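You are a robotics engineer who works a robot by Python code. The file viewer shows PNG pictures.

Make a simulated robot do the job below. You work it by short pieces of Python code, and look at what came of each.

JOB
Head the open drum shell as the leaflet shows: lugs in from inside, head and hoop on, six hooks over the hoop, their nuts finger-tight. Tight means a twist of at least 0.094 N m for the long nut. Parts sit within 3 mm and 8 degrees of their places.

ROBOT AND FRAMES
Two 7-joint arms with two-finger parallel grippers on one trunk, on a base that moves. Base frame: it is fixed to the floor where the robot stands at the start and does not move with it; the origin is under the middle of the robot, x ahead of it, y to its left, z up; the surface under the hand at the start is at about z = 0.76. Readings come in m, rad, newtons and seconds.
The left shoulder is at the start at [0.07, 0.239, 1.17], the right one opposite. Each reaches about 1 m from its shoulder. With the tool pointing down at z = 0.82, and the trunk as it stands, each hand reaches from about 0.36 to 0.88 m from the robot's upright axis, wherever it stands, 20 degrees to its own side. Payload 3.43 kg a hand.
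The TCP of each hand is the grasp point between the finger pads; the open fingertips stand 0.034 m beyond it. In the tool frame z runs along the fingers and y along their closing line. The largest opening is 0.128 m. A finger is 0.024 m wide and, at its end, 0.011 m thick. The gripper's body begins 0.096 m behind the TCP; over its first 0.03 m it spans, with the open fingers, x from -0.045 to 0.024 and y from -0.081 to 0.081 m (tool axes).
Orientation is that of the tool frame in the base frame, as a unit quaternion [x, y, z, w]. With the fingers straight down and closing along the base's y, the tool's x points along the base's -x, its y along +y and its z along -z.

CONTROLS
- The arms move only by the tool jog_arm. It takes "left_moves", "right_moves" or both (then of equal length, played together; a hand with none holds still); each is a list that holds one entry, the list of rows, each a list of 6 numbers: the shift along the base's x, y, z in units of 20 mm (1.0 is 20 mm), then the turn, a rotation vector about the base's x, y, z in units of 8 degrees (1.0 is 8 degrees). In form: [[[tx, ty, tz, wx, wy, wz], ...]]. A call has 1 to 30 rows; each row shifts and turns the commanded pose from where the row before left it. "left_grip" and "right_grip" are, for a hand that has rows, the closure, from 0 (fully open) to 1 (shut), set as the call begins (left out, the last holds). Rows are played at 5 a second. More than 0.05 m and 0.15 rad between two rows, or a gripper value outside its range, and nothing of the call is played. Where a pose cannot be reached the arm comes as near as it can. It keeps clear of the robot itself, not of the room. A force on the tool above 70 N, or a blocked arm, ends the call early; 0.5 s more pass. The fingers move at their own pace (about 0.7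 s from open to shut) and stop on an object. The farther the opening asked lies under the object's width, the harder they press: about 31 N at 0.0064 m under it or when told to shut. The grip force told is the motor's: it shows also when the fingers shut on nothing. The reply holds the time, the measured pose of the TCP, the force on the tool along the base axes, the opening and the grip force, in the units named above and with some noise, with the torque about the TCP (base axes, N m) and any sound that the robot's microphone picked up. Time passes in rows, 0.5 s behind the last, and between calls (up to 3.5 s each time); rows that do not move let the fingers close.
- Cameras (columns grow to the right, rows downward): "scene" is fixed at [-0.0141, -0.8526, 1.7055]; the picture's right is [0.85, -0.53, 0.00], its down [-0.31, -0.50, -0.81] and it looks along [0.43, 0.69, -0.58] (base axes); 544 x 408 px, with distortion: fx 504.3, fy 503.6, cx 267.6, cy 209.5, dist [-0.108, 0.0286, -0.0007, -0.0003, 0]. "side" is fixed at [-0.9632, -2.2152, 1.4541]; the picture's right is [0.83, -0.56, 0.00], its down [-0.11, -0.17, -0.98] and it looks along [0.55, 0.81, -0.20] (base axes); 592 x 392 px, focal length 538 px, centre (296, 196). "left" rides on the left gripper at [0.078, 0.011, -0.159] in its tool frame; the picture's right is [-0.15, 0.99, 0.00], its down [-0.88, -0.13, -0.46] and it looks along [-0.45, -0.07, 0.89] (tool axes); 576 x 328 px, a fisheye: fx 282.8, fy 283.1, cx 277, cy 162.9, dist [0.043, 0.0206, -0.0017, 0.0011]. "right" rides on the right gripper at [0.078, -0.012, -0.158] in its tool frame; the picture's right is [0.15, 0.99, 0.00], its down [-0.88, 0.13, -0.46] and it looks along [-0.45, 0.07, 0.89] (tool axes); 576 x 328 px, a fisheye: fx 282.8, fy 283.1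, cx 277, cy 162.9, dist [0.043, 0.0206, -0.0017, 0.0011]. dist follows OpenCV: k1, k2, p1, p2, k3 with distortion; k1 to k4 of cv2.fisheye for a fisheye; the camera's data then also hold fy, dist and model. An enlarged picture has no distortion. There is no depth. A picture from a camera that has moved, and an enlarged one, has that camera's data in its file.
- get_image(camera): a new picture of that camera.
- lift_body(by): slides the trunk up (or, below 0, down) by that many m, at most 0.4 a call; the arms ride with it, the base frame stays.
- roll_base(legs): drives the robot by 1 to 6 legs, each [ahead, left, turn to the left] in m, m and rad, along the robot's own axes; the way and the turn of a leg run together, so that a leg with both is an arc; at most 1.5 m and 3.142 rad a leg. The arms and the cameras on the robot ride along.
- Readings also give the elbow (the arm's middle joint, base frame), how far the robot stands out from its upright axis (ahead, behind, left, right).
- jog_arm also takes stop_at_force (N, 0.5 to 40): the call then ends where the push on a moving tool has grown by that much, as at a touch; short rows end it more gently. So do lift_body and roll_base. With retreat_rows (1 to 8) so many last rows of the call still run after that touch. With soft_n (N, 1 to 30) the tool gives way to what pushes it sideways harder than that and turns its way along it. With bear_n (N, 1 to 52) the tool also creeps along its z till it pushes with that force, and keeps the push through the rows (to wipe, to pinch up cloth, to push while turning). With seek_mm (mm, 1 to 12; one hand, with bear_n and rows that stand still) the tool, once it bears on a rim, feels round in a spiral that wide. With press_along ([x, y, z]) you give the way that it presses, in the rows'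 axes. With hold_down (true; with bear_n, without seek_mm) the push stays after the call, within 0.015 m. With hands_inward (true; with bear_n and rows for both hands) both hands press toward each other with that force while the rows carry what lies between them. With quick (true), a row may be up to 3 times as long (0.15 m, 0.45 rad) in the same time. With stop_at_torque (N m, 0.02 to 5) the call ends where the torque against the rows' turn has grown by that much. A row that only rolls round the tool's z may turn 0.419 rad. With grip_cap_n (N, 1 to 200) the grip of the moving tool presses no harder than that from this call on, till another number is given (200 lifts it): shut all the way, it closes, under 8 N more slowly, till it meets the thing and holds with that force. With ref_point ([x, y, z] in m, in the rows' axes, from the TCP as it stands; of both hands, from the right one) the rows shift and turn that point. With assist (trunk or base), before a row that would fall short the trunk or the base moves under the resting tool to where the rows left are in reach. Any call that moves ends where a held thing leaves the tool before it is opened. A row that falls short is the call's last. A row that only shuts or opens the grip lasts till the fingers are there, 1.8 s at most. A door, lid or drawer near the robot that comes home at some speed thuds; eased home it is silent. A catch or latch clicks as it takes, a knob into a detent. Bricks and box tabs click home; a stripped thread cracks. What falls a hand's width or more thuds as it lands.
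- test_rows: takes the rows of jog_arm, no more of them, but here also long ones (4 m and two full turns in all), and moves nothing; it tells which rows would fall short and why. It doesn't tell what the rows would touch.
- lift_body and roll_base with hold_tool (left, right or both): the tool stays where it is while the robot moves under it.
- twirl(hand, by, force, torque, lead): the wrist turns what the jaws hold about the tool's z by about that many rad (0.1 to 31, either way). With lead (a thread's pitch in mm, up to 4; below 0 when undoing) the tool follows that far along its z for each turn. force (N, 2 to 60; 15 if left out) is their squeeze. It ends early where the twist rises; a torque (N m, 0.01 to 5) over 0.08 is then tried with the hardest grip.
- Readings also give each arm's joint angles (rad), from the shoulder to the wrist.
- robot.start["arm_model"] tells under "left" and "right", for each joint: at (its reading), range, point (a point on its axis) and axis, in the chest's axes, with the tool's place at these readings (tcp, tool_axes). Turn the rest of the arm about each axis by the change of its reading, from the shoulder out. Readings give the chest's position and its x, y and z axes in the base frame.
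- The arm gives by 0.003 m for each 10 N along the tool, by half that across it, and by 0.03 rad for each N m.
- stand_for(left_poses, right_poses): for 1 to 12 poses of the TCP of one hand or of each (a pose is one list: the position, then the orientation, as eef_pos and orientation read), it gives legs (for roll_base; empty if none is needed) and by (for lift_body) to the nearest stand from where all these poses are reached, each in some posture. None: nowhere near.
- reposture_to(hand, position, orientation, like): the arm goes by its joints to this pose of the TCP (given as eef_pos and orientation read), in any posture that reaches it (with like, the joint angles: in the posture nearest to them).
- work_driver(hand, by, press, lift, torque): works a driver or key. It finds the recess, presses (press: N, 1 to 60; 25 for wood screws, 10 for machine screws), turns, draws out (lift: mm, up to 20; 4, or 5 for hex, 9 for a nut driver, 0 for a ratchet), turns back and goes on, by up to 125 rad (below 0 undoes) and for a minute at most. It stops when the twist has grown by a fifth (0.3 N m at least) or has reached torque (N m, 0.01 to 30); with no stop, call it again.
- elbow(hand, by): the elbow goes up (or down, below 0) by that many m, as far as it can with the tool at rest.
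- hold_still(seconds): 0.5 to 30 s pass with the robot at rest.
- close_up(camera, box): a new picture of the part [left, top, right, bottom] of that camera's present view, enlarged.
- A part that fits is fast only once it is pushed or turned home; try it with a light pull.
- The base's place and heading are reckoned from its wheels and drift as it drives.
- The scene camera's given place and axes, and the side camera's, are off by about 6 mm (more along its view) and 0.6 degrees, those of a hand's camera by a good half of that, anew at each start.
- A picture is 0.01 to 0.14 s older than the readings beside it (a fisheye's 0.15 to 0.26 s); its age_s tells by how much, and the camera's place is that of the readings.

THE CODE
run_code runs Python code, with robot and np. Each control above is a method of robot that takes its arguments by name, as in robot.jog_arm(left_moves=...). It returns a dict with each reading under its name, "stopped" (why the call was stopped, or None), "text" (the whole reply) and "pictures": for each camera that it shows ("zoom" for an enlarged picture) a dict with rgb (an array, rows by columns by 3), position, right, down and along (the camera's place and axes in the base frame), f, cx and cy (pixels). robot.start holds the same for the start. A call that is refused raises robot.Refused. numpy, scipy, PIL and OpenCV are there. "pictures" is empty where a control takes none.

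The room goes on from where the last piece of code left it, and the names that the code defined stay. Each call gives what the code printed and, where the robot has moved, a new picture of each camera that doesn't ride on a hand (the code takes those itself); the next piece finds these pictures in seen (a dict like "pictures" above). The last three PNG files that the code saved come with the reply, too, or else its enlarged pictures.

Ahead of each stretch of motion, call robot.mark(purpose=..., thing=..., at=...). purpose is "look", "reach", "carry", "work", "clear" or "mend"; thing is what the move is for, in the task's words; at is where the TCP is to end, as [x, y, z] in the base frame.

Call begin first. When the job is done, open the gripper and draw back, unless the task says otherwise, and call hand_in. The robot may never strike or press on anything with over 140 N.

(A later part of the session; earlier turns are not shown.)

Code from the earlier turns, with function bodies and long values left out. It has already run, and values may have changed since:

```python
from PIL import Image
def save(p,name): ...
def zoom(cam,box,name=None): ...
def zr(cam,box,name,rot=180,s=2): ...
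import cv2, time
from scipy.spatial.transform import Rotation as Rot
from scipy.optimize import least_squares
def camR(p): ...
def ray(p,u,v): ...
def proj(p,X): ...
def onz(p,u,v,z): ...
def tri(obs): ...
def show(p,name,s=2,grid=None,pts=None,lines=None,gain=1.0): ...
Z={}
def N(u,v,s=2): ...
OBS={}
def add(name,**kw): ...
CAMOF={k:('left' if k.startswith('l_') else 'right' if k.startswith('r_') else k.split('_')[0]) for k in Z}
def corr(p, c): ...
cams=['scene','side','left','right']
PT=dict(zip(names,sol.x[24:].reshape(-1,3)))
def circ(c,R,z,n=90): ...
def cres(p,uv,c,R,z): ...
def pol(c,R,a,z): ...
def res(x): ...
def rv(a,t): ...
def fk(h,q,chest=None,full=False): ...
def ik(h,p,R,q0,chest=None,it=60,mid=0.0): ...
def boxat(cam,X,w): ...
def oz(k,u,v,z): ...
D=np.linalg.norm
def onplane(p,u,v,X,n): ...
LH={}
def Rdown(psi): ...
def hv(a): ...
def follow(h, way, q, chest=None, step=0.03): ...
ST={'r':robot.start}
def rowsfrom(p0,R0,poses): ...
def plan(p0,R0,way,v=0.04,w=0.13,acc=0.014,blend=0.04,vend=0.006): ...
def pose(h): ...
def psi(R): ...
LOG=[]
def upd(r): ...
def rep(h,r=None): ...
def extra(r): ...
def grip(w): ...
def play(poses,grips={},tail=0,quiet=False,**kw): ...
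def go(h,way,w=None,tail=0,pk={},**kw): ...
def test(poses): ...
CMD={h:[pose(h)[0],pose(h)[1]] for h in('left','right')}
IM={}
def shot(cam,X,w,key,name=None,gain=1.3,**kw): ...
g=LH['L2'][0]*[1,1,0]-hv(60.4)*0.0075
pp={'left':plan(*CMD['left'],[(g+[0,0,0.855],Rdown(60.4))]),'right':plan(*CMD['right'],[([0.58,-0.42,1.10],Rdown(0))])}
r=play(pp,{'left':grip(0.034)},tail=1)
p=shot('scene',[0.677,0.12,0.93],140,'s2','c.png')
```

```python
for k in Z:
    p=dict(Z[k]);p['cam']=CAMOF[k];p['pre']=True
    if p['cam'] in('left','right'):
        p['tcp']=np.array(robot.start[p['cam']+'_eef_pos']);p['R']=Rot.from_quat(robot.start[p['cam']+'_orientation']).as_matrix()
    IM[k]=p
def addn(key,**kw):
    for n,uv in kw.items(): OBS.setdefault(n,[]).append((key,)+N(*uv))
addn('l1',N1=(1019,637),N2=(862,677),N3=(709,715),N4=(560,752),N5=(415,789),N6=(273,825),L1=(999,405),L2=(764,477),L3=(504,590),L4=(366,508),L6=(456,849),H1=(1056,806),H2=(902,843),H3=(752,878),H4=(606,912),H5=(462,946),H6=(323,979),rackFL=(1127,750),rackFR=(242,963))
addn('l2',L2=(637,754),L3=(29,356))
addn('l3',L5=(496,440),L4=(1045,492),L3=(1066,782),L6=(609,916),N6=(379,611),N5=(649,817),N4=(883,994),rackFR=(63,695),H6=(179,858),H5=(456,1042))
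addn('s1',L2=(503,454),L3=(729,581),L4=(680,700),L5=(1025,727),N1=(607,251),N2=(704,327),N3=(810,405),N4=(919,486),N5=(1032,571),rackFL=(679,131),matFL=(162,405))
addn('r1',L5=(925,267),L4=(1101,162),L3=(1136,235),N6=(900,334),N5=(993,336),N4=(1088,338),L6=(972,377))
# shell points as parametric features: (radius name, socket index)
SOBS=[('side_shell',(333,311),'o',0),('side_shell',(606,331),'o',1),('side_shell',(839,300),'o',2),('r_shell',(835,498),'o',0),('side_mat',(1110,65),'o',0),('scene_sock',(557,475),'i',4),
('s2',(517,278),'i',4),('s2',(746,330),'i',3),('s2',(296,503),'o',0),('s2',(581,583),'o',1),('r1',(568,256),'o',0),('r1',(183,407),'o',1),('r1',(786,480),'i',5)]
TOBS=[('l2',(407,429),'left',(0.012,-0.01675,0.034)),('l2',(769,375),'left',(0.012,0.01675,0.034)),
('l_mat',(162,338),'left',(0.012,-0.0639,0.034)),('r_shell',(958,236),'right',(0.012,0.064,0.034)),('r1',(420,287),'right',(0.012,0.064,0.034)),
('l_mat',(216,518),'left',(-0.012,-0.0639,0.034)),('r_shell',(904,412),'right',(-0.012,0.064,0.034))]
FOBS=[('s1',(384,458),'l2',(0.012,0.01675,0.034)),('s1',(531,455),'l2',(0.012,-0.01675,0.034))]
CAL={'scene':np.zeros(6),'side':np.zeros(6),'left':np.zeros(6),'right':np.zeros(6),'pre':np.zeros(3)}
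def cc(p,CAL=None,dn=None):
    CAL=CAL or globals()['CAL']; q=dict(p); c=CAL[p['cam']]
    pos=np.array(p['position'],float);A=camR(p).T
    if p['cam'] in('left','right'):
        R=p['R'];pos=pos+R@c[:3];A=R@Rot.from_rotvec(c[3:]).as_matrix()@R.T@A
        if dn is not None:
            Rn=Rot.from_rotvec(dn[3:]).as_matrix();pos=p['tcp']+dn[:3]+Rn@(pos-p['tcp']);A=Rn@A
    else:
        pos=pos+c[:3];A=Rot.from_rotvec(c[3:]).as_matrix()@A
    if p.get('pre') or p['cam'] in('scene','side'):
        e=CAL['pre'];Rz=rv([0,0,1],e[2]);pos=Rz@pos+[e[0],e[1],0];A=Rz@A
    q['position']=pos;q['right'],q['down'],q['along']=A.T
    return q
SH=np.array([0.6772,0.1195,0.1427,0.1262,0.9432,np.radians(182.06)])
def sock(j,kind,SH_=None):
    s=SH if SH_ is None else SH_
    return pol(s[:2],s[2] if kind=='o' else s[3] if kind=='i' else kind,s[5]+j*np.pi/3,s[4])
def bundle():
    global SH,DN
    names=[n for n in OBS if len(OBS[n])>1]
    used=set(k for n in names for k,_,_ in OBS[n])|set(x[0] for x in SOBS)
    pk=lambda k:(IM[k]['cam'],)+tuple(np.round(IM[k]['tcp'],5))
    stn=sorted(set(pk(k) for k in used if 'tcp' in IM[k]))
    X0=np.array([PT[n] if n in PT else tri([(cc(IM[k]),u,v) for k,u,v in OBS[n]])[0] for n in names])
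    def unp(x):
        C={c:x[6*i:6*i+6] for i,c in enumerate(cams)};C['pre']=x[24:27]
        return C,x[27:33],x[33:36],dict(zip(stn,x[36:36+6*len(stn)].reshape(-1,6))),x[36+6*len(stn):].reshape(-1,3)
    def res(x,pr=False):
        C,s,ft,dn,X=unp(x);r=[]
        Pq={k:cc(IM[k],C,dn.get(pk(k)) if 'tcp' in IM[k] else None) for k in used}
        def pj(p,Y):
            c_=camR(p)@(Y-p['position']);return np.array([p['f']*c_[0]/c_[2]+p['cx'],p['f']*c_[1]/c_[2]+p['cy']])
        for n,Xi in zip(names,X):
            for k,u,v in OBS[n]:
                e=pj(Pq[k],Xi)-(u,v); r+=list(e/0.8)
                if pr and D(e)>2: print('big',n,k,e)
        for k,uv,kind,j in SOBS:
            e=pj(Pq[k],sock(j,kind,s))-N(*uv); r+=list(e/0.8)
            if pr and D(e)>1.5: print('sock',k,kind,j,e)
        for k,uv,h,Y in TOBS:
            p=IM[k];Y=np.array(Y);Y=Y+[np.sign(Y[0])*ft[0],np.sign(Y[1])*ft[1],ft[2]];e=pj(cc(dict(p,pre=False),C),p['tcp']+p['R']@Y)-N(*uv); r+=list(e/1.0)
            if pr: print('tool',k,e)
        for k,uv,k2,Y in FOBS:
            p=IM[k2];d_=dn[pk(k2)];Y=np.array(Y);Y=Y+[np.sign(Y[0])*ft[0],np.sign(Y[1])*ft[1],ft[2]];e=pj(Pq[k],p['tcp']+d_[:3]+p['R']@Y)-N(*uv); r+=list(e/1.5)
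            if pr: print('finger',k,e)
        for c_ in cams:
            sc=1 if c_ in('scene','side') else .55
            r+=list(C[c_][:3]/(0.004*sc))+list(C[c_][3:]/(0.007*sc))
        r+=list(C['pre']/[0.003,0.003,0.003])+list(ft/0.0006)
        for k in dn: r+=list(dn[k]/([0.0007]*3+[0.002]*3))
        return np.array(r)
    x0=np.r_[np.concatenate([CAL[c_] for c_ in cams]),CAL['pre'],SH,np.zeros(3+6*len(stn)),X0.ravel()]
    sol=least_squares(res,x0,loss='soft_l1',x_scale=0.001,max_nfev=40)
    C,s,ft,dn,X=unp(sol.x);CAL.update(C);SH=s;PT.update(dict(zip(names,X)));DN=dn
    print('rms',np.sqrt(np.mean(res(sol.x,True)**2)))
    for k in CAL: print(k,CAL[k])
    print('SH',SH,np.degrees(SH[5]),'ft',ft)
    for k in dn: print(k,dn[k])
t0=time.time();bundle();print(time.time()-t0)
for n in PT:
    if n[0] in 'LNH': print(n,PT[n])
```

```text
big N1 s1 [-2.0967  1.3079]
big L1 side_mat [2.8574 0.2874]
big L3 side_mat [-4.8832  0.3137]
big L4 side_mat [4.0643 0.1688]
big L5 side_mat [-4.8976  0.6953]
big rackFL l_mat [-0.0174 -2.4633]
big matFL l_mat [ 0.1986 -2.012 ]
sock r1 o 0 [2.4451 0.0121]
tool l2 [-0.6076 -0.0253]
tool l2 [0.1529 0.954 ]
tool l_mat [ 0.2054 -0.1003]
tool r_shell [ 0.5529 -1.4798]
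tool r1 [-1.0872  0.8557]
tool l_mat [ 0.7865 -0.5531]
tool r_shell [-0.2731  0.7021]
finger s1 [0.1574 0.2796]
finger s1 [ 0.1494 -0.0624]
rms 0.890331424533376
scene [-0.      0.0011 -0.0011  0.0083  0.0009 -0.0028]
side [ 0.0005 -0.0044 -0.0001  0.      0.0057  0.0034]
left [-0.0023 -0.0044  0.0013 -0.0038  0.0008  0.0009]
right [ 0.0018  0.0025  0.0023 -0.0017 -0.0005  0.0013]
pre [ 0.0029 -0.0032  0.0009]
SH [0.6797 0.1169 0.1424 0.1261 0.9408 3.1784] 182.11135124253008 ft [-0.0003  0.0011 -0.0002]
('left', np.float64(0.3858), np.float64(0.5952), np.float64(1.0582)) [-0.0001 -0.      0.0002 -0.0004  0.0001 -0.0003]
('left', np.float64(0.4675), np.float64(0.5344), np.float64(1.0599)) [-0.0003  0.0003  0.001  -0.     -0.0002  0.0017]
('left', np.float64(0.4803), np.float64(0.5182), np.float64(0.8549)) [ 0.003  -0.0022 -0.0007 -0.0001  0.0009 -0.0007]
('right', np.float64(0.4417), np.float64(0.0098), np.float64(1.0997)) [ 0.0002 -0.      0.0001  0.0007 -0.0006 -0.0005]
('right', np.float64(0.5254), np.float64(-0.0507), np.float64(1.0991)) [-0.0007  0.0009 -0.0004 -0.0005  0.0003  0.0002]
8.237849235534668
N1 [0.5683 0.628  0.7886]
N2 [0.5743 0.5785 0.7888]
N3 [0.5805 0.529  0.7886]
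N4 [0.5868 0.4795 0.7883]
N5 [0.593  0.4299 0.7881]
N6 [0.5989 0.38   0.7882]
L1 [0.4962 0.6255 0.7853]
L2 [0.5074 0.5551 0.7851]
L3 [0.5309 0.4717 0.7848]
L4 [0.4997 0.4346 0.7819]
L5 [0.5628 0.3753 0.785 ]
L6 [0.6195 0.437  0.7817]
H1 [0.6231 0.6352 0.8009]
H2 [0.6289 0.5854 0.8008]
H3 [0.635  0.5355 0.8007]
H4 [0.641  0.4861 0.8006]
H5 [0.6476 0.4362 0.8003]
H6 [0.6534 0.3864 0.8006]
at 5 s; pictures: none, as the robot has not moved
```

```python
print(ST['r']['robot x, y, heading'],LOG[0]['robot x, y, heading'])
def ozc(k,u,v,z): return onz(cc(IM[k]),*N(u,v),z)
hole=ozc('l2',637,754,0.7856)
tipm=(ozc('l2',591,817,0.7856)+ozc('l2',699,803,0.7856))/2
base_=(ozc('l2',540,530,0.7856)+ozc('l2',660,514,0.7856))/2
hf=(ozc('l2',512,533,0.7885)+ozc('l2',682,508,0.7885))/2
d=tipm-base_;print(hole,hf,np.degrees(np.arctan2(d[1],d[0])),D((hole-hf)[:2]))
d=hole-hf;print(np.degrees(np.arctan2(d[1],d[0])))
print(D(ozc('l2',591,817,0.7856)-ozc('l2',699,803,0.7856)),D(ozc('l2',497,447,0.7885)-ozc('l2',671,420,0.7885)))
print(pose('left')[0],CMD['left'][0])
```

```text
[0.0815, -0.0568, -0.002] [0.0816, -0.0569, -0.002]
[0.5044 0.5575 0.7856] [0.4886 0.5287 0.7885] 60.71013956734685 0.03281426871273394
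61.26383177858227
0.013820872747352744 0.020151290153721378
[0.4803 0.5182 0.8549] [0.4827 0.518  0.855 ]
at 5 s; pictures: none, as the robot has not moved
```

```python
def sync(*hs):
    for h in hs: CMD[h]=list(pose(h))
sync('left','right')
g=np.array([0.5044,0.5575,0])-hv(60.9)*0.0468+[0,0,0.8075]
robot.mark(purpose='reach',thing='first lug',at=list(g))
go('left',[(g,Rdown(60.9))],pk=dict(v=0.02,acc=0.01))
r=play({'left':[tuple(CMD['left'])]},{'left':1.0})
p=shot('left',g+hv(60)*0.025-[0,0,0.025],110,'l4','a.png')
p=shot('scene',[0.49,0.53,0.79],45,'s3','b.png')
```

```text
left t 6.7 p [0.4829 0.5161 0.8076] psi 60.9 z [ 0.002  0.004 -1.   ] F [0.1, -0.4, -0.4] T [-0.01, 0.0, 0.0] w 0.0335 0.0 stop None
   err mm [ 1.3 -0.5  0.1] rot deg [ 0.21 -0.14  0.03] rows 4
  >> left joints allow a turn about the tool's z of: [4.363, -1.396]
left t 7.4 p [0.4826 0.5161 0.8078] psi 61.1 z [ 0.002  0.001 -1.   ] F [-0.4, -0.6, 0.3] T [-0.01, 0.02, 0.03] w 0.0189 30.9 stop None
   err mm [ 1.  -0.5  0.3] rot deg [ 0.06 -0.1   0.18] rows 1
  >> left joints allow a turn about the tool's z of: [4.363, -1.396]
at 7 s; pictures: scene, side, a.png, b.png
```

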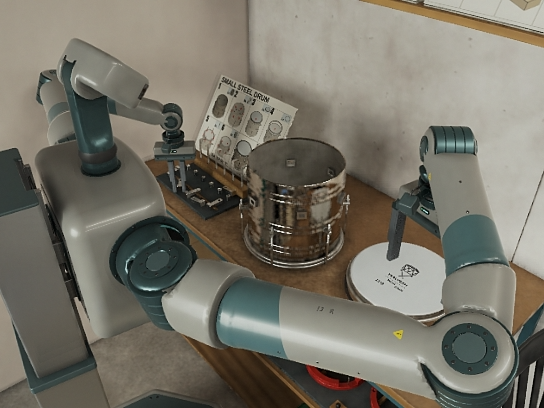

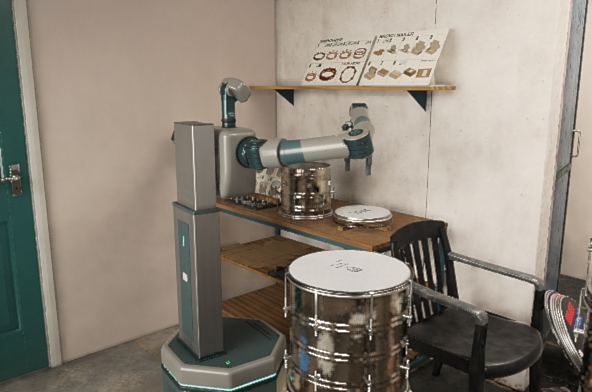

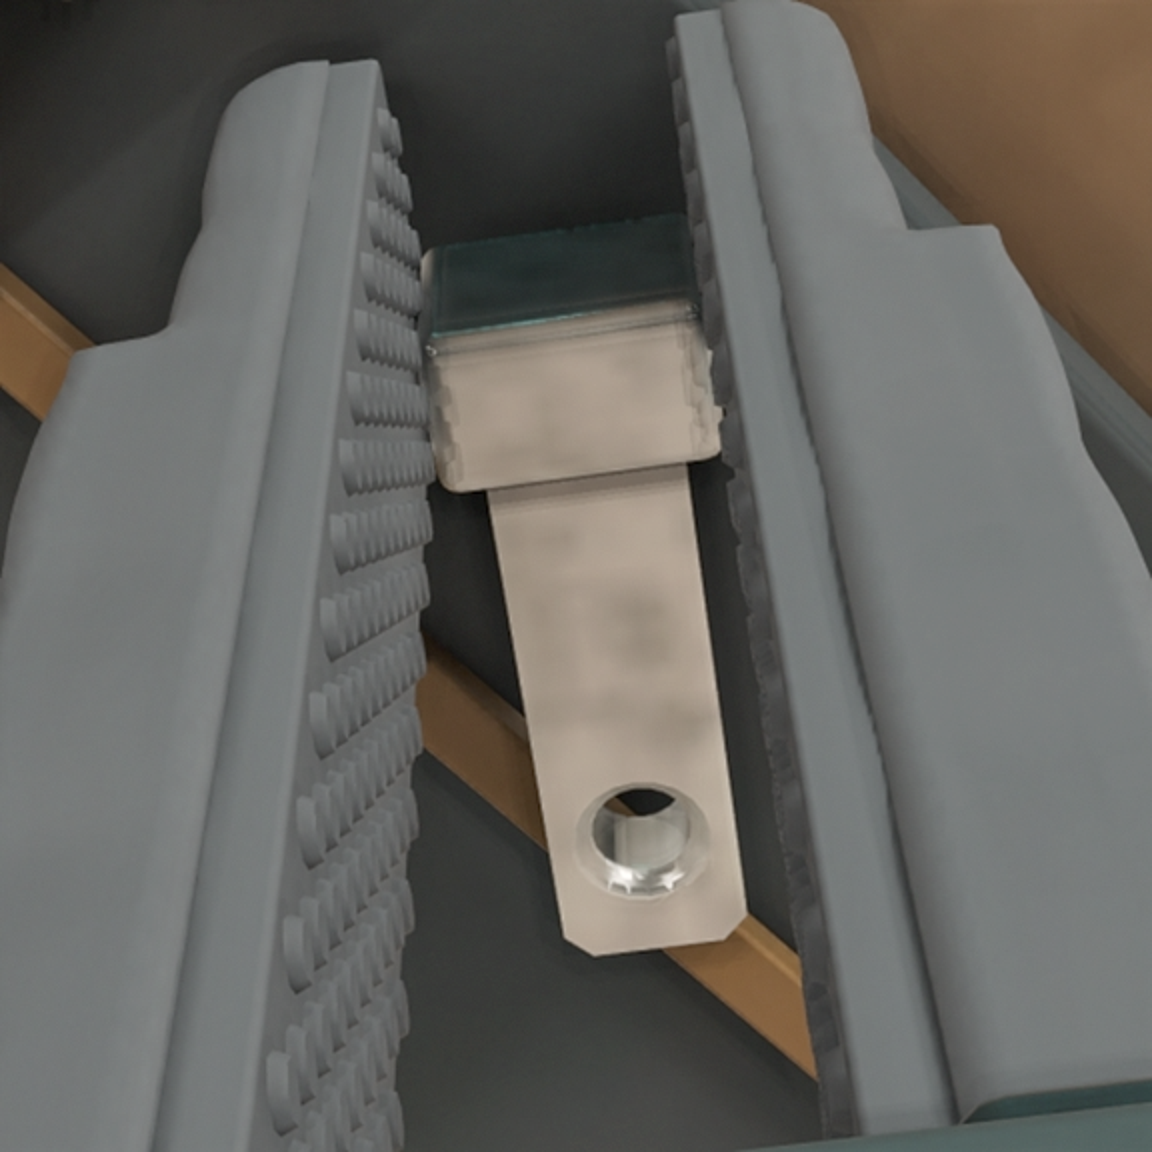

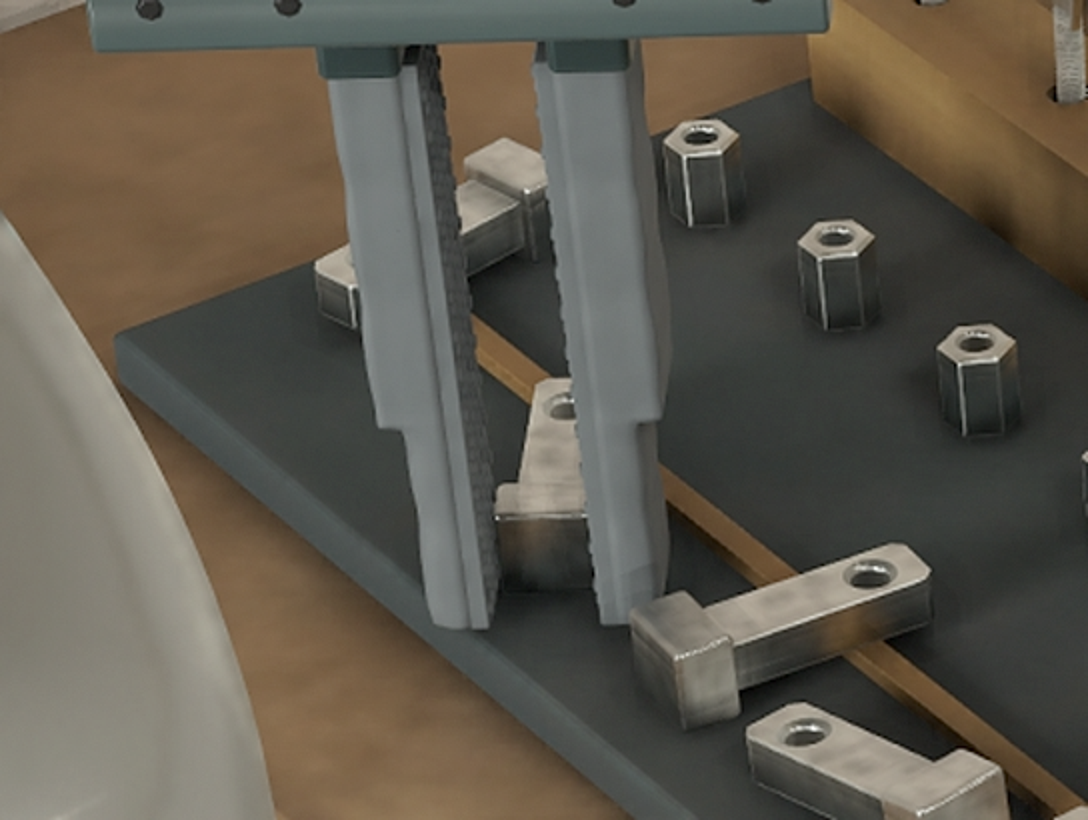

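```python
def totool(k,X): p=IM[k]; return p['R'].T@(X-p['tcp'])
for nm,uv,z in [('hole',(643,842),.7851),('tipL',(563,936),.7851),('tipR',(747,914),.7851),('tl',(595,956),.7851),('tr',(725,939),.7851),('bL',(488,491),.7851),('bR',(686,464),.7851),('hfL',(441,493),.7882),('hfR',(722,457),.7882)]:
    print(nm,totool('l4',ozc('l4',*uv,z))*1000)
cs=np.array([SH[0],SH[1],0]);SA=lambda j:np.degrees(SH[5])+60*j-360
print([SA(j) for j in range(6)])
a=SA(4);p0=CMD['left'][0]
way=[(p0+[0,0,0.06],Rdown(60.9)),(np.array([0.53,0.40,1.09]),Rdown(61),0.08),(cs+hv(a)*0.035+[0,0,1.09],Rdown(a),0.05),(cs+hv(a)*0.04+[0,0,0.975],Rdown(a),0.02),(cs+hv(a)*0.0575+[0,0,0.969],Rdown(a))]
pp={'left':plan(*CMD['left'],way)};test(pp);print(len(pp['left']))
for p_,R_ in pp['left']: print(p_.round(3),round(D((p_-cs)[:2]),3))
```

```text
hole [-48.6927  -0.7389  22.7847]
tipL [-56.3946  -7.9404  22.8053]
tipR [-56.4685   6.2924  22.7909]
tl [-58.6383  -5.7621  22.8069]
tr [-58.5476   4.3546  22.7965]
bL [-17.3985  -7.7657  22.7379]
bR [-17.3689   6.3636  22.7235]
hfL [-15.4807 -10.7671  19.6377]
hfR [-15.6202   8.9108  19.6179]
[np.float64(-177.88864875746992), np.float64(-117.88864875746992), np.float64(-57.88864875746992), np.float64(2.111351242530077), np.float64(62.11135124253008), np.float64(122.11135124253008)]
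test: every row is in reach
21
[0.482 0.517 0.822] 0.446
[0.482 0.516 0.849] 0.446
[0.486 0.507 0.885] 0.436
[0.493 0.49  0.919] 0.417
[0.5   0.472 0.952] 0.398
[0.507 0.455 0.986] 0.379
[0.515 0.437 1.019] 0.36
[0.524 0.417 1.051] 0.338
[0.539 0.39  1.074] 0.307
[0.557 0.359 1.087] 0.271
[0.578 0.327 1.09 ] 0.233
[0.599 0.295 1.09 ] 0.195
[0.621 0.263 1.09 ] 0.157
[0.642 0.23  1.09 ] 0.12
[0.663 0.198 1.09 ] 0.083
[0.684 0.167 1.085] 0.05
[0.696 0.15  1.054] 0.037
[0.698 0.151 1.017] 0.038
[0.698 0.152 0.989] 0.039
[0.702 0.159 0.972] 0.048
[0.707 0.168 0.969] 0.058
at 7 s; pictures: scene, side
```

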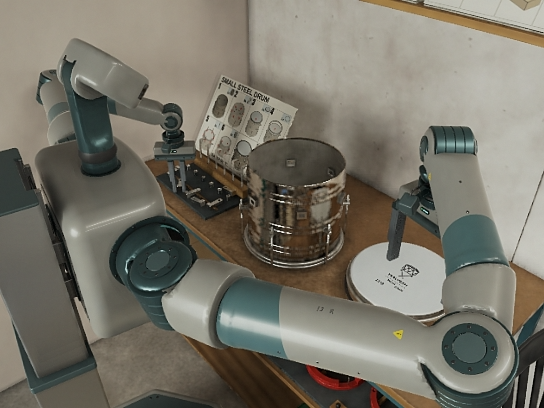

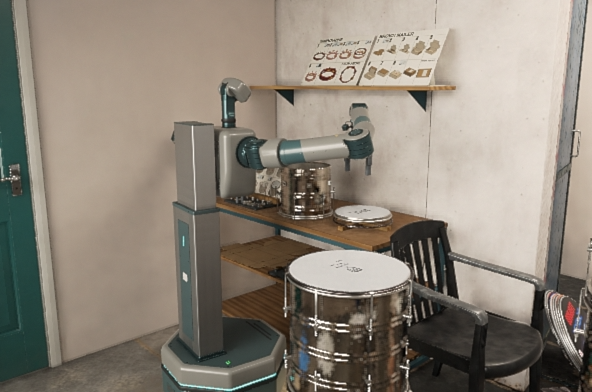

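```python
robot.mark(purpose='carry',thing='first lug',at=list(pp['left'][-1][0]))
r=play(pp,tail=2)
print(r['left_joint angles'],r['left_elbow'],r['chest position'])
p=shot('left',sock(4,0.12),70,'l5','a.png')
save(p['raw'],'b.png')
p=shot('scene',sock(4,0.11),45,'s4','c.png')
```

```text
left t 12.7 p [0.7064 0.1664 0.9687] psi 62.0 z [ 0.003 -0.005 -1.   ] F [-0.1, -0.4, -1.0] T [0.02, -0.01, -0.01] w 0.0189 30.3 stop None
   err mm [-0.2 -1.3 -0.3] rot deg [-0.29 -0.18 -0.11] rows 23
  >> left joints allow a turn about the tool's z of: [5.061, -0.873]
[1.641, 0.714, -1.566, 1.723, 1.628, -1.607, 2.093] [0.4927, 0.4368, 1.1903] [0.0859, -0.0606, 1.1662]
at 13 s; pictures: scene, side, a.png, b.png, c.png
```

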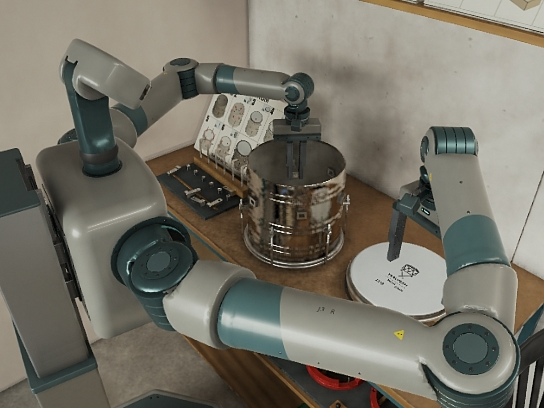

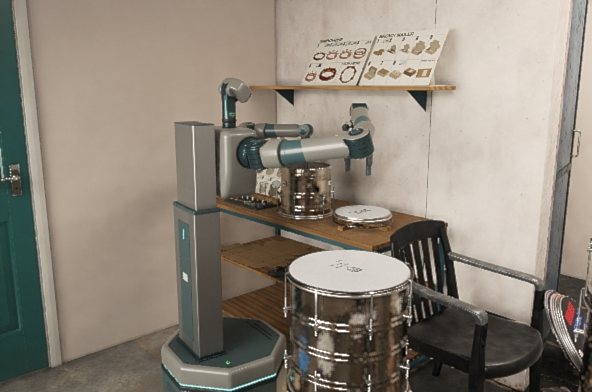

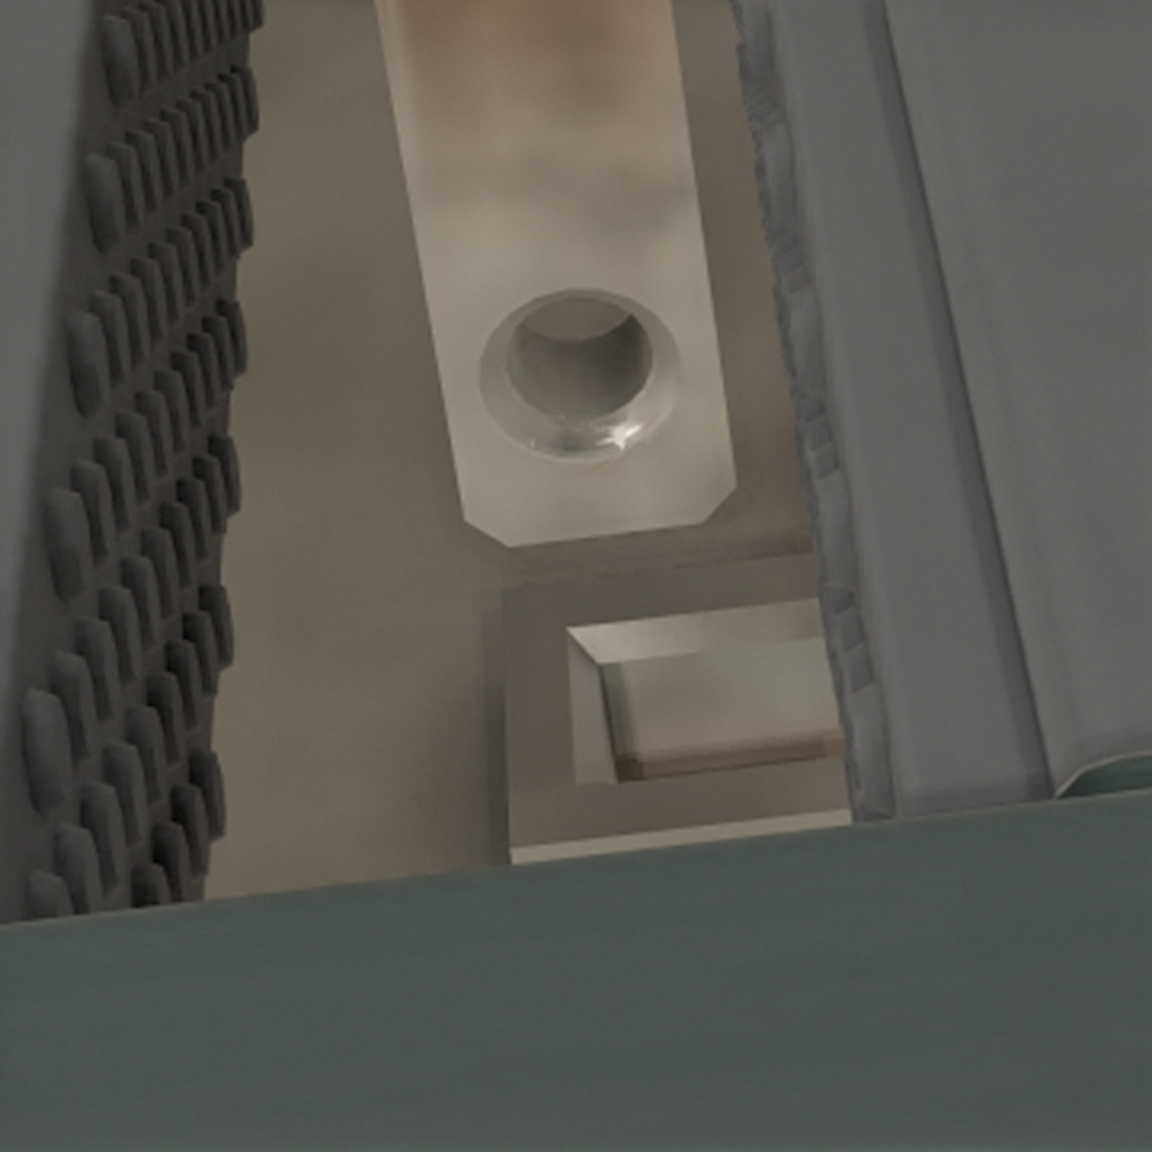

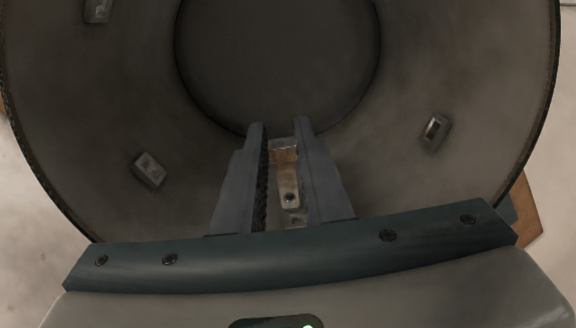

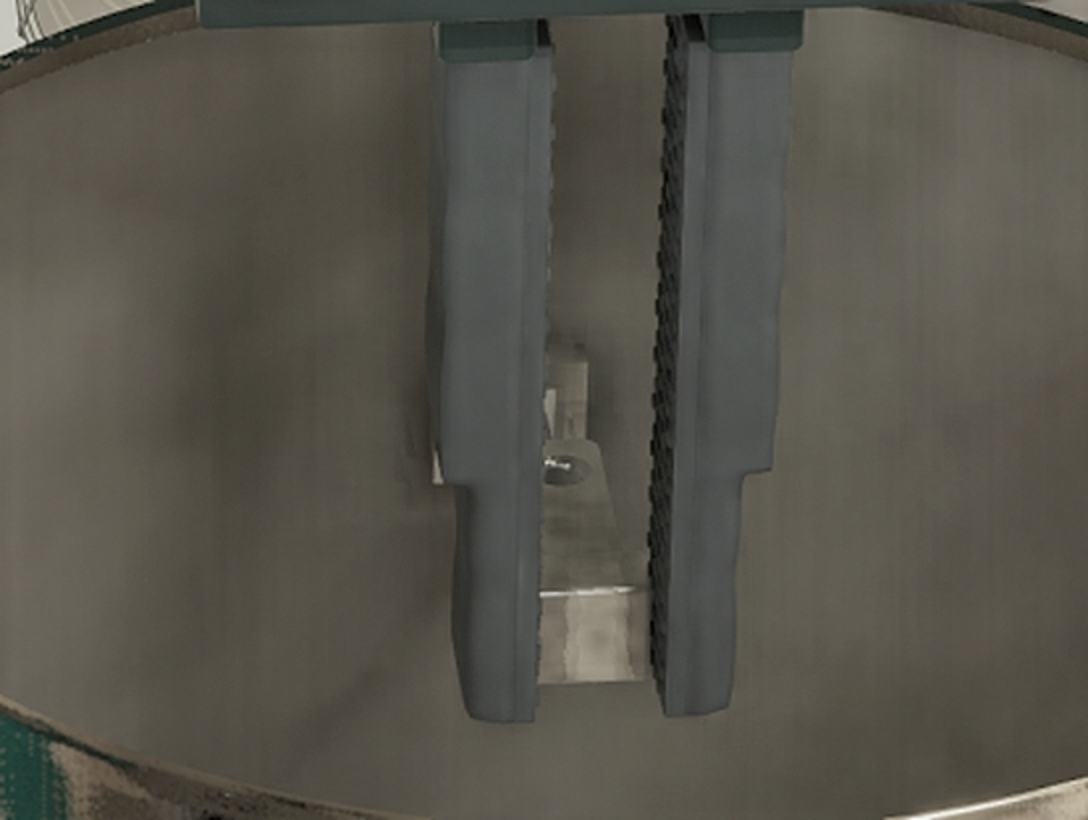

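```python
def multi(items,name,s=1.0,gain=1.5,cols=2):
    ims=[]
    for it in items:
        p=it[0];kw=it[1] if len(it)>1 else {}
        show(cc(p),'/tmp/_t.png',s=s,gain=gain,**kw);ims.append(Image.open('/tmp/_t.png').copy())
    w=max(i.width for i in ims);h=max(i.height for i in ims);rows=(len(ims)+cols-1)//cols
    M=Image.new('RGB',(w*min(cols,len(ims)),h*rows))
    for k,i in enumerate(ims): M.paste(i,((k%cols)*w,(k//cols)*h))
    M.save(name)
def sockcorners(j,s=None,hw=0.0088,hh=0.0068,kind='i'):
    s=SH if s is None else s
    X=sock(j,kind,s);a=s[5]+j*np.pi/3;t=np.array([-np.sin(a),np.cos(a),0])
    return [X+t*u*hw+[0,0,v*hh] for u,v in[(-1,-1),(1,-1),(1,1),(-1,1)]]
for j,k,nm in[(3,'l6','a.png'),(5,'l7','b.png'),(2,'l8','c.png')]:
    p=shot('left',sock(j,'i'),60,k); show(cc(p),nm,gain=1.7,pts=sockcorners(j))
print(proj(cc(IM['l5']),sockcorners(4))*2)
```

```text
[[493.0198 576.9868]
 [809.161  538.4119]
 [831.6508 693.9009]
 [498.4327 733.7131]]
at 13 s; pictures: a.png, b.png, c.png
```

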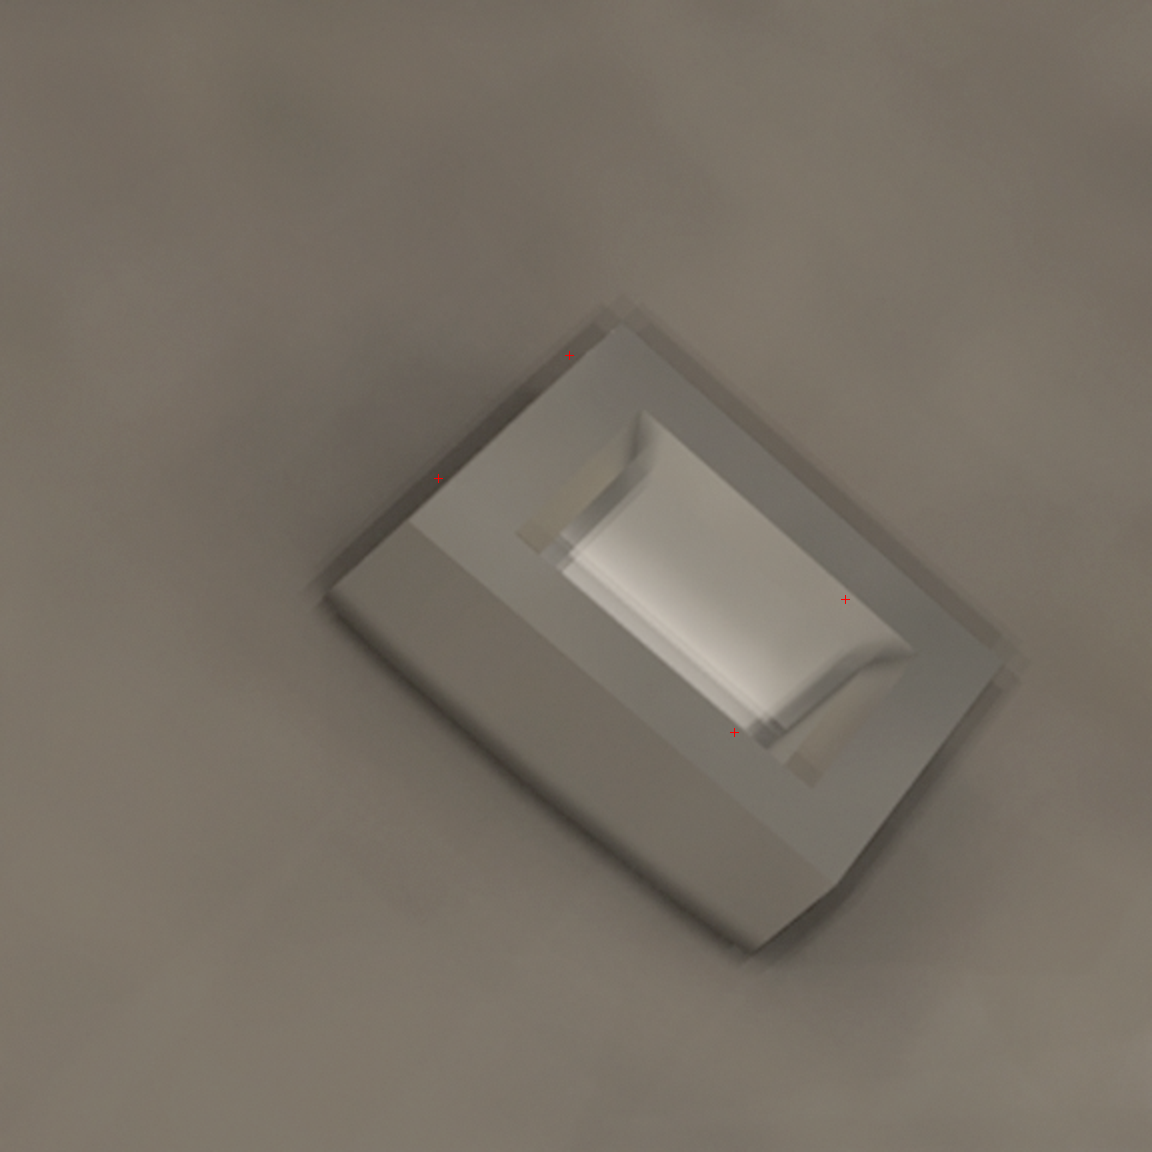

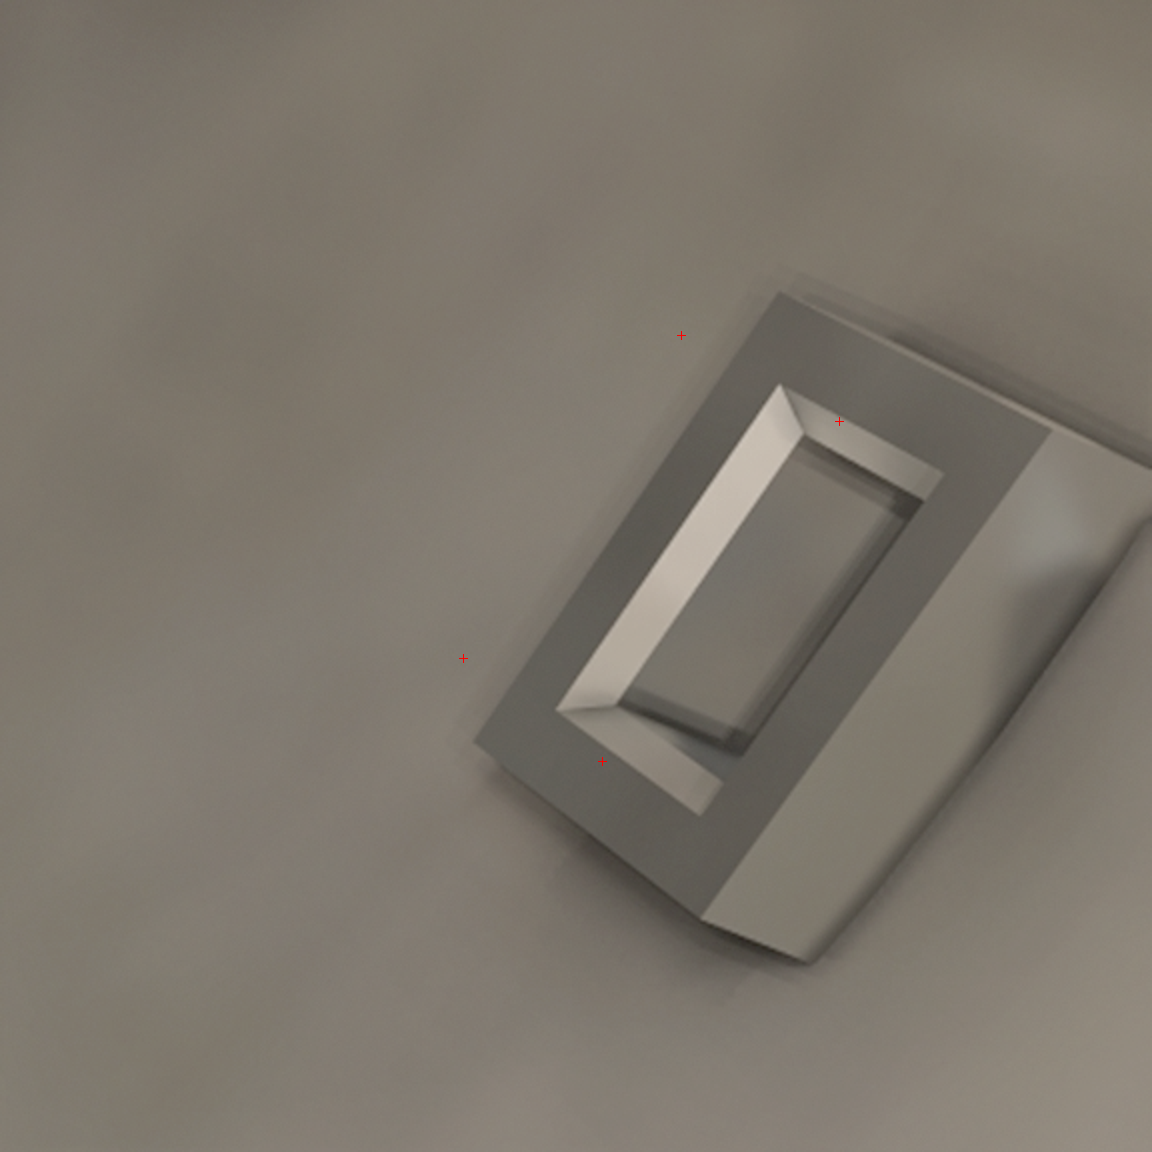

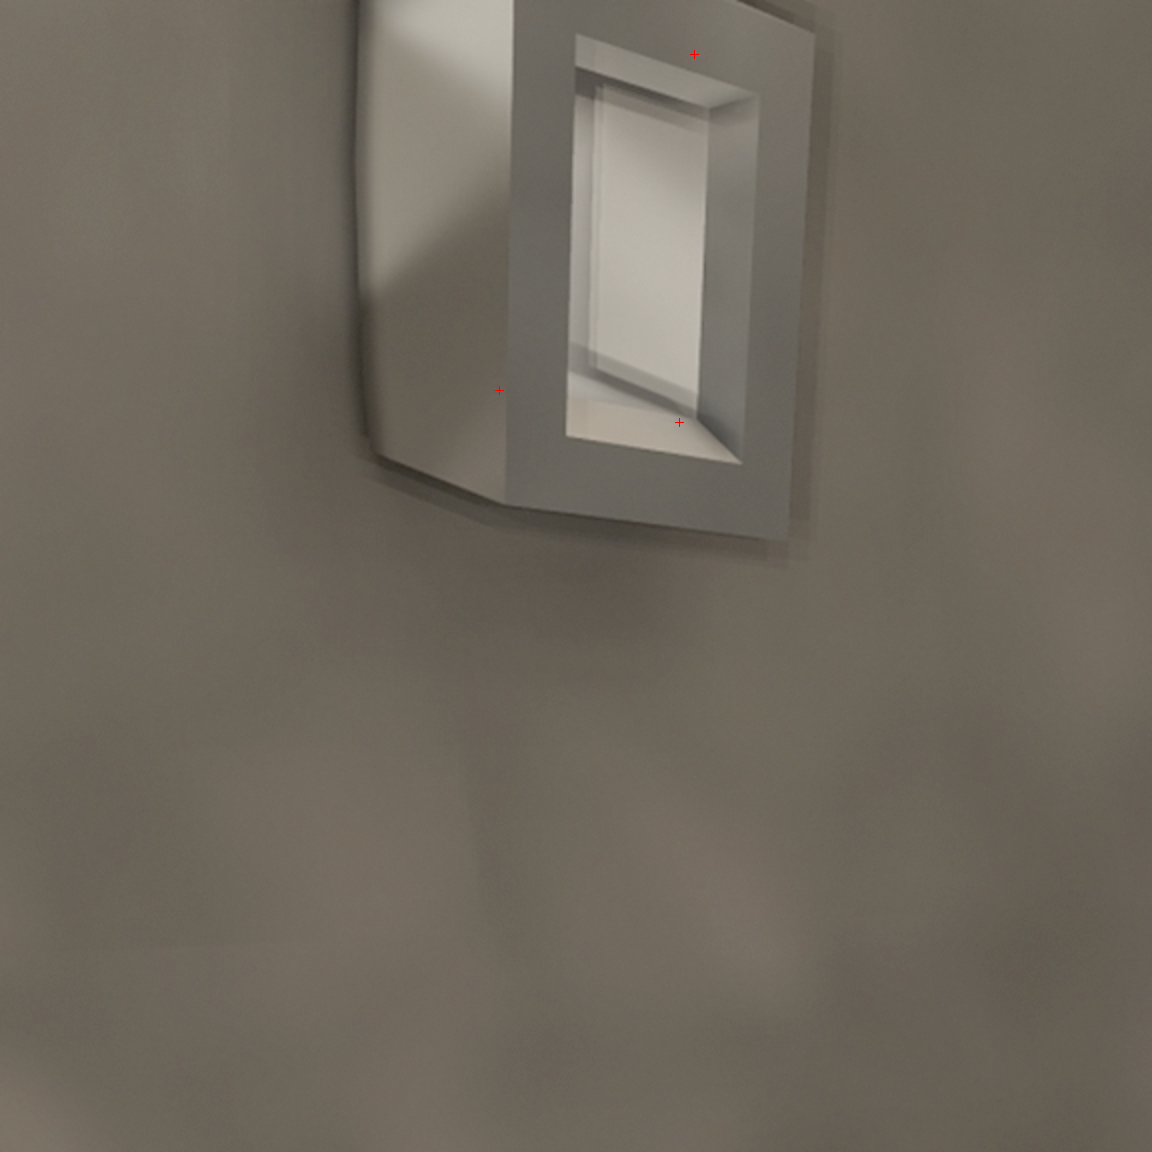

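```python
SC=[('l5',4,'m',-1,-1,567,628),('l5',4,'m',-1,1,575,786),('l5',4,'o',-1,1,511,848),
('l6',3,'m',-1,-1,641,409),('l6',3,'m',1,-1,916,653),('l6',3,'m',1,1,812,788),('l6',3,'m',-1,1,514,534),('l6',3,'o',-1,-1,622,323),('l6',3,'o',1,-1,1003,662),('l6',3,'o',1,1,836,884),('l6',3,'o',-1,1,409,520),
('l7',5,'m',-1,-1,555,709),('l7',5,'m',1,-1,780,383),('l7',5,'m',1,1,945,474),('l7',5,'m',-1,1,700,816),('l7',5,'o',-1,-1,473,740),('l7',5,'o',1,-1,779,290),('l7',5,'o',1,1,1052,431),('l7',5,'o',-1,1,700,918),
('l8',2,'m',1,-1,742,464),('l8',2,'m',-1,-1,760,96),('l8',2,'m',-1,1,576,33),('l8',2,'m',1,1,566,436),('l8',2,'o',1,-1,788,540),('l8',2,'o',-1,-1,814,34),('l8',2,'o',1,1,505,504)]
def spt(x,j,R_,t_,z_):
    # x: cx,cy,cz,a0,tiltx,tilty
    a=x[3]+j*np.pi/3
    v=np.array([R_*np.cos(a)-t_*np.sin(a),R_*np.sin(a)+t_*np.cos(a),z_])
    return x[:3]+Rot.from_rotvec([x[4],x[5],0]).as_matrix()@v
RI=0.1261
def res(x):
    r=[]
    for k,j,kind,u,v,a,b in SC:
        hw,hh=(x[6],x[7]) if kind=='m' else (x[8],x[9])
        r+=list(proj(cc(IM[k]),spt(x,j,RI,u*hw,v*hh))[0]-N(a,b))
    return np.array(r)
s=least_squares(res,[SH[0],SH[1],SH[4],SH[5],0,0,.0088,.0068,.0125,.011],x_scale=0.001)
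print(s.x,np.degrees(s.x[3:6]),np.sqrt(np.mean(s.fun**2)),s.x[6:]*2000)
SX=s.x[:6].copy();SD=s.x[6:].copy()
X=spt(SX,4,RI,0,0);print('socket',X,'in tool',totool('l5',X)*1000)
def toolplane(k,u,v,zt):
    p=IM[k];o,d=ray(cc(p),*N(u,v));o=p['R'].T@(o-p['tcp']);d=p['R'].T@d;return o+d*(zt-o[2])/d[2]
for nm,uv in [('hole',(581,376)),('tipL',(464,520)),('tipR',(736,486)),('tl',(509,547)),('tr',(702,523))]: print(nm,toolplane('l5',*uv,0.0228)*1000)
pT,RT=pose('left')
pts=[pT+RT@np.array(x)/1000 for x in [(-58.6,-5.7,22.8),(-58.6,4.3,22.8),(-56.4,-7.8,22.8),(-48.7,-0.7,22.8),(-3.5,-10.7,19.3),(-3.5,9.3,19.3),(-3.5,-10.7,37.3),(-3.5,9.3,37.3),(12,10.5,34),(12,-10.5,34)]]+[spt(SX,4,RI,u*SD[2],v*SD[3]) for u in(-1,1) for v in(-1,1)]
show(cc(IM['s4']),'a.png',gain=1.7,pts=pts)
```

```text
[0.6777 0.1208 0.9427 3.1796 0.0016 0.0007 0.0089 0.0068 0.0124 0.0109] [182.1797   0.0904   0.0419] 0.4187029420744305 [17.7168 13.537  24.8564 21.8689]
socket [0.7366 0.2323 0.9429] in tool [-72.4225   4.4227  25.598 ]
hole [-49.4625  -1.0725  22.8   ]
tipL [-57.4094  -8.1871  22.8   ]
tipR [-57.4013   5.9518  22.8   ]
tl [-59.4555  -6.1184  22.8   ]
tr [-59.4517   3.9546  22.8   ]
at 13 s; pictures: a.png
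```

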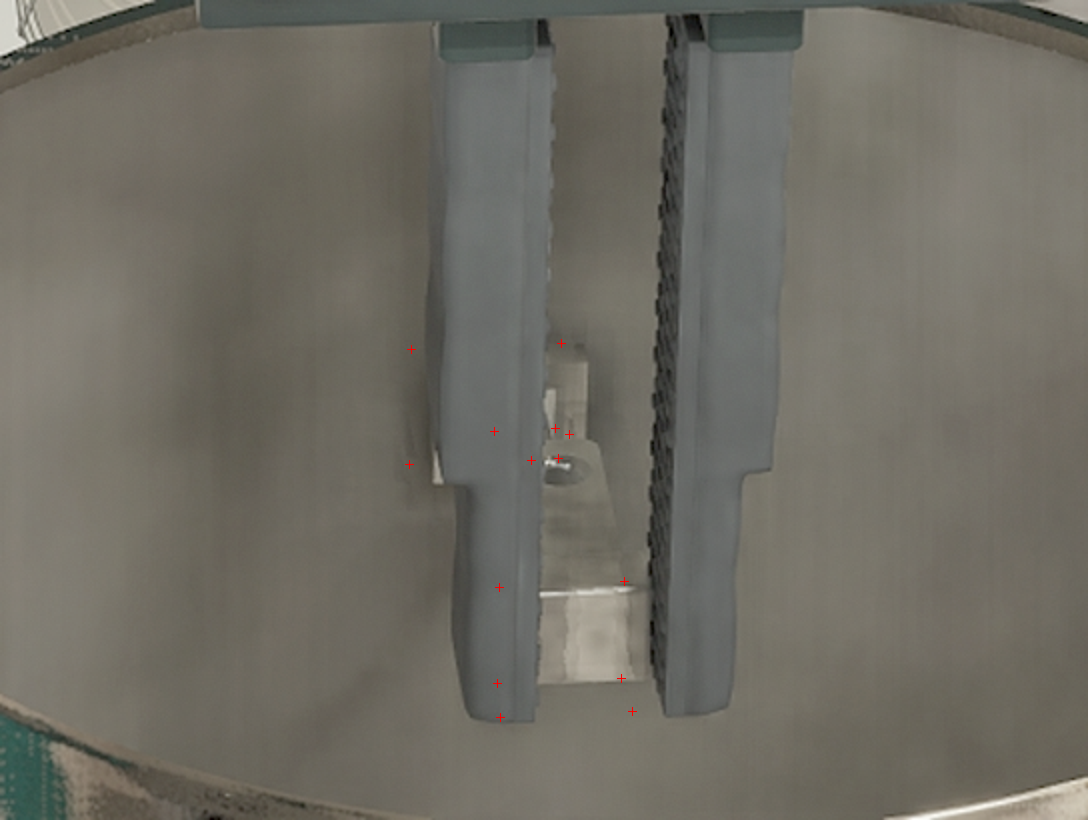

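```python
for k in ['l_mat','l1','l2','l4','l5','r_mat','r1']:
    p=IM[k];print(k,(p['R'].T@(p['position']-p['tcp'])*1000).round(2),(p['R'].T@camR(p).T).T.ravel().round(4),p.get('age_s'))
print(ST['r']['left_orientation'],ST['r']['left_eef_pos'])
print(robot.get_image(camera='left')['text'])
print(ST['r']['text'])
```

```text
l_mat [  77.1    12.48 -159.53] [-0.1456  0.9893  0.0008 -0.8811 -0.1293 -0.4551 -0.4501 -0.0669  0.8904] 0.201
l1 [  75.44   10.95 -157.25] [-0.1445  0.9895  0.0028 -0.882  -0.1274 -0.4538 -0.4487 -0.068   0.8911] 0.198
l2 [  77.36   11.94 -159.45] [-0.1454  0.9894 -0.0007 -0.8805 -0.1296 -0.4561 -0.4513 -0.0657  0.89  ] 0.202
l4 [  77.52   11.81 -160.05] [-0.1479  0.989   0.0009 -0.8799 -0.1311 -0.4568 -0.4516 -0.0684  0.8895] 0.197
l5 [  76.57   11.06 -160.22] [-0.1467  0.9892 -0.0007 -0.8802 -0.1309 -0.4564 -0.4515 -0.0663  0.8899] 0.214
r_mat [  77.31  -10.61 -157.12] [ 0.1469  0.9892 -0.001  -0.8804  0.1303 -0.4561 -0.451   0.0679  0.89  ] 0.238
r1 [  78.67  -10.86 -158.01] [ 0.1444  0.9895 -0.0013 -0.8802  0.1279 -0.457  -0.4521  0.0671  0.8895] 0.235
[-0.515, 0.857, -0.003, 0.0] [0.7064, 0.1664, 0.9687]
taken
clock: 12.7
left_eef_pos: [0.7064, 0.1664, 0.9687]
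left_orientation: [-0.515, 0.857, -0.003, 0.0]
left_ft_force: [-0.1, -0.4, -1.0]
left_mean force: [-0.21, -0.02, -0.94]
left_ft_torque: [0.02, -0.01, -0.01]
left_gripper_width: 0.0189
left_gripper_force: 30.3
left_joint angles: [1.641, 0.714, -1.566, 1.723, 1.628, -1.607, 2.093]
left_elbow: [0.4927, 0.4368, 1.1903]
right_eef_pos: [0.5766, -0.4197, 1.099]
right_orientation: [0.0, 1.0, 0.0, 0.001]
right_ft_force: [0.3, 0.2, 0.0]
right_mean force: [-0.13, 0.09, 0.02]
right_ft_torque: [0.02, 0.01, -0.01]
right_gripper_width: 0.1281
right_gripper_force: 0.1
right_joint angles: [1.847, 1.1, -1.428, 2.018, -1.286, 1.859, -2.173]
right_elbow: [0.3639, -0.6657, 1.2336]
left joints allow a turn about the tool's z of: [5.061, -0.873]
trunk travel left (down, up): [-0.65, 0.29]
robot x, y, heading: [0.0815, -0.0568, -0.002]
stands out: [0.695, 0.299, 0.567, 0.683]
chest position: [0.0859, -0.0606, 1.1662]
chest axes: [[1.0, 0.0008, -0.004], [-0.0008, 1.0, 0.0006], [0.004, -0.0006, 1.0]]
at 13 s; pictures: none, as the robot has not moved
```

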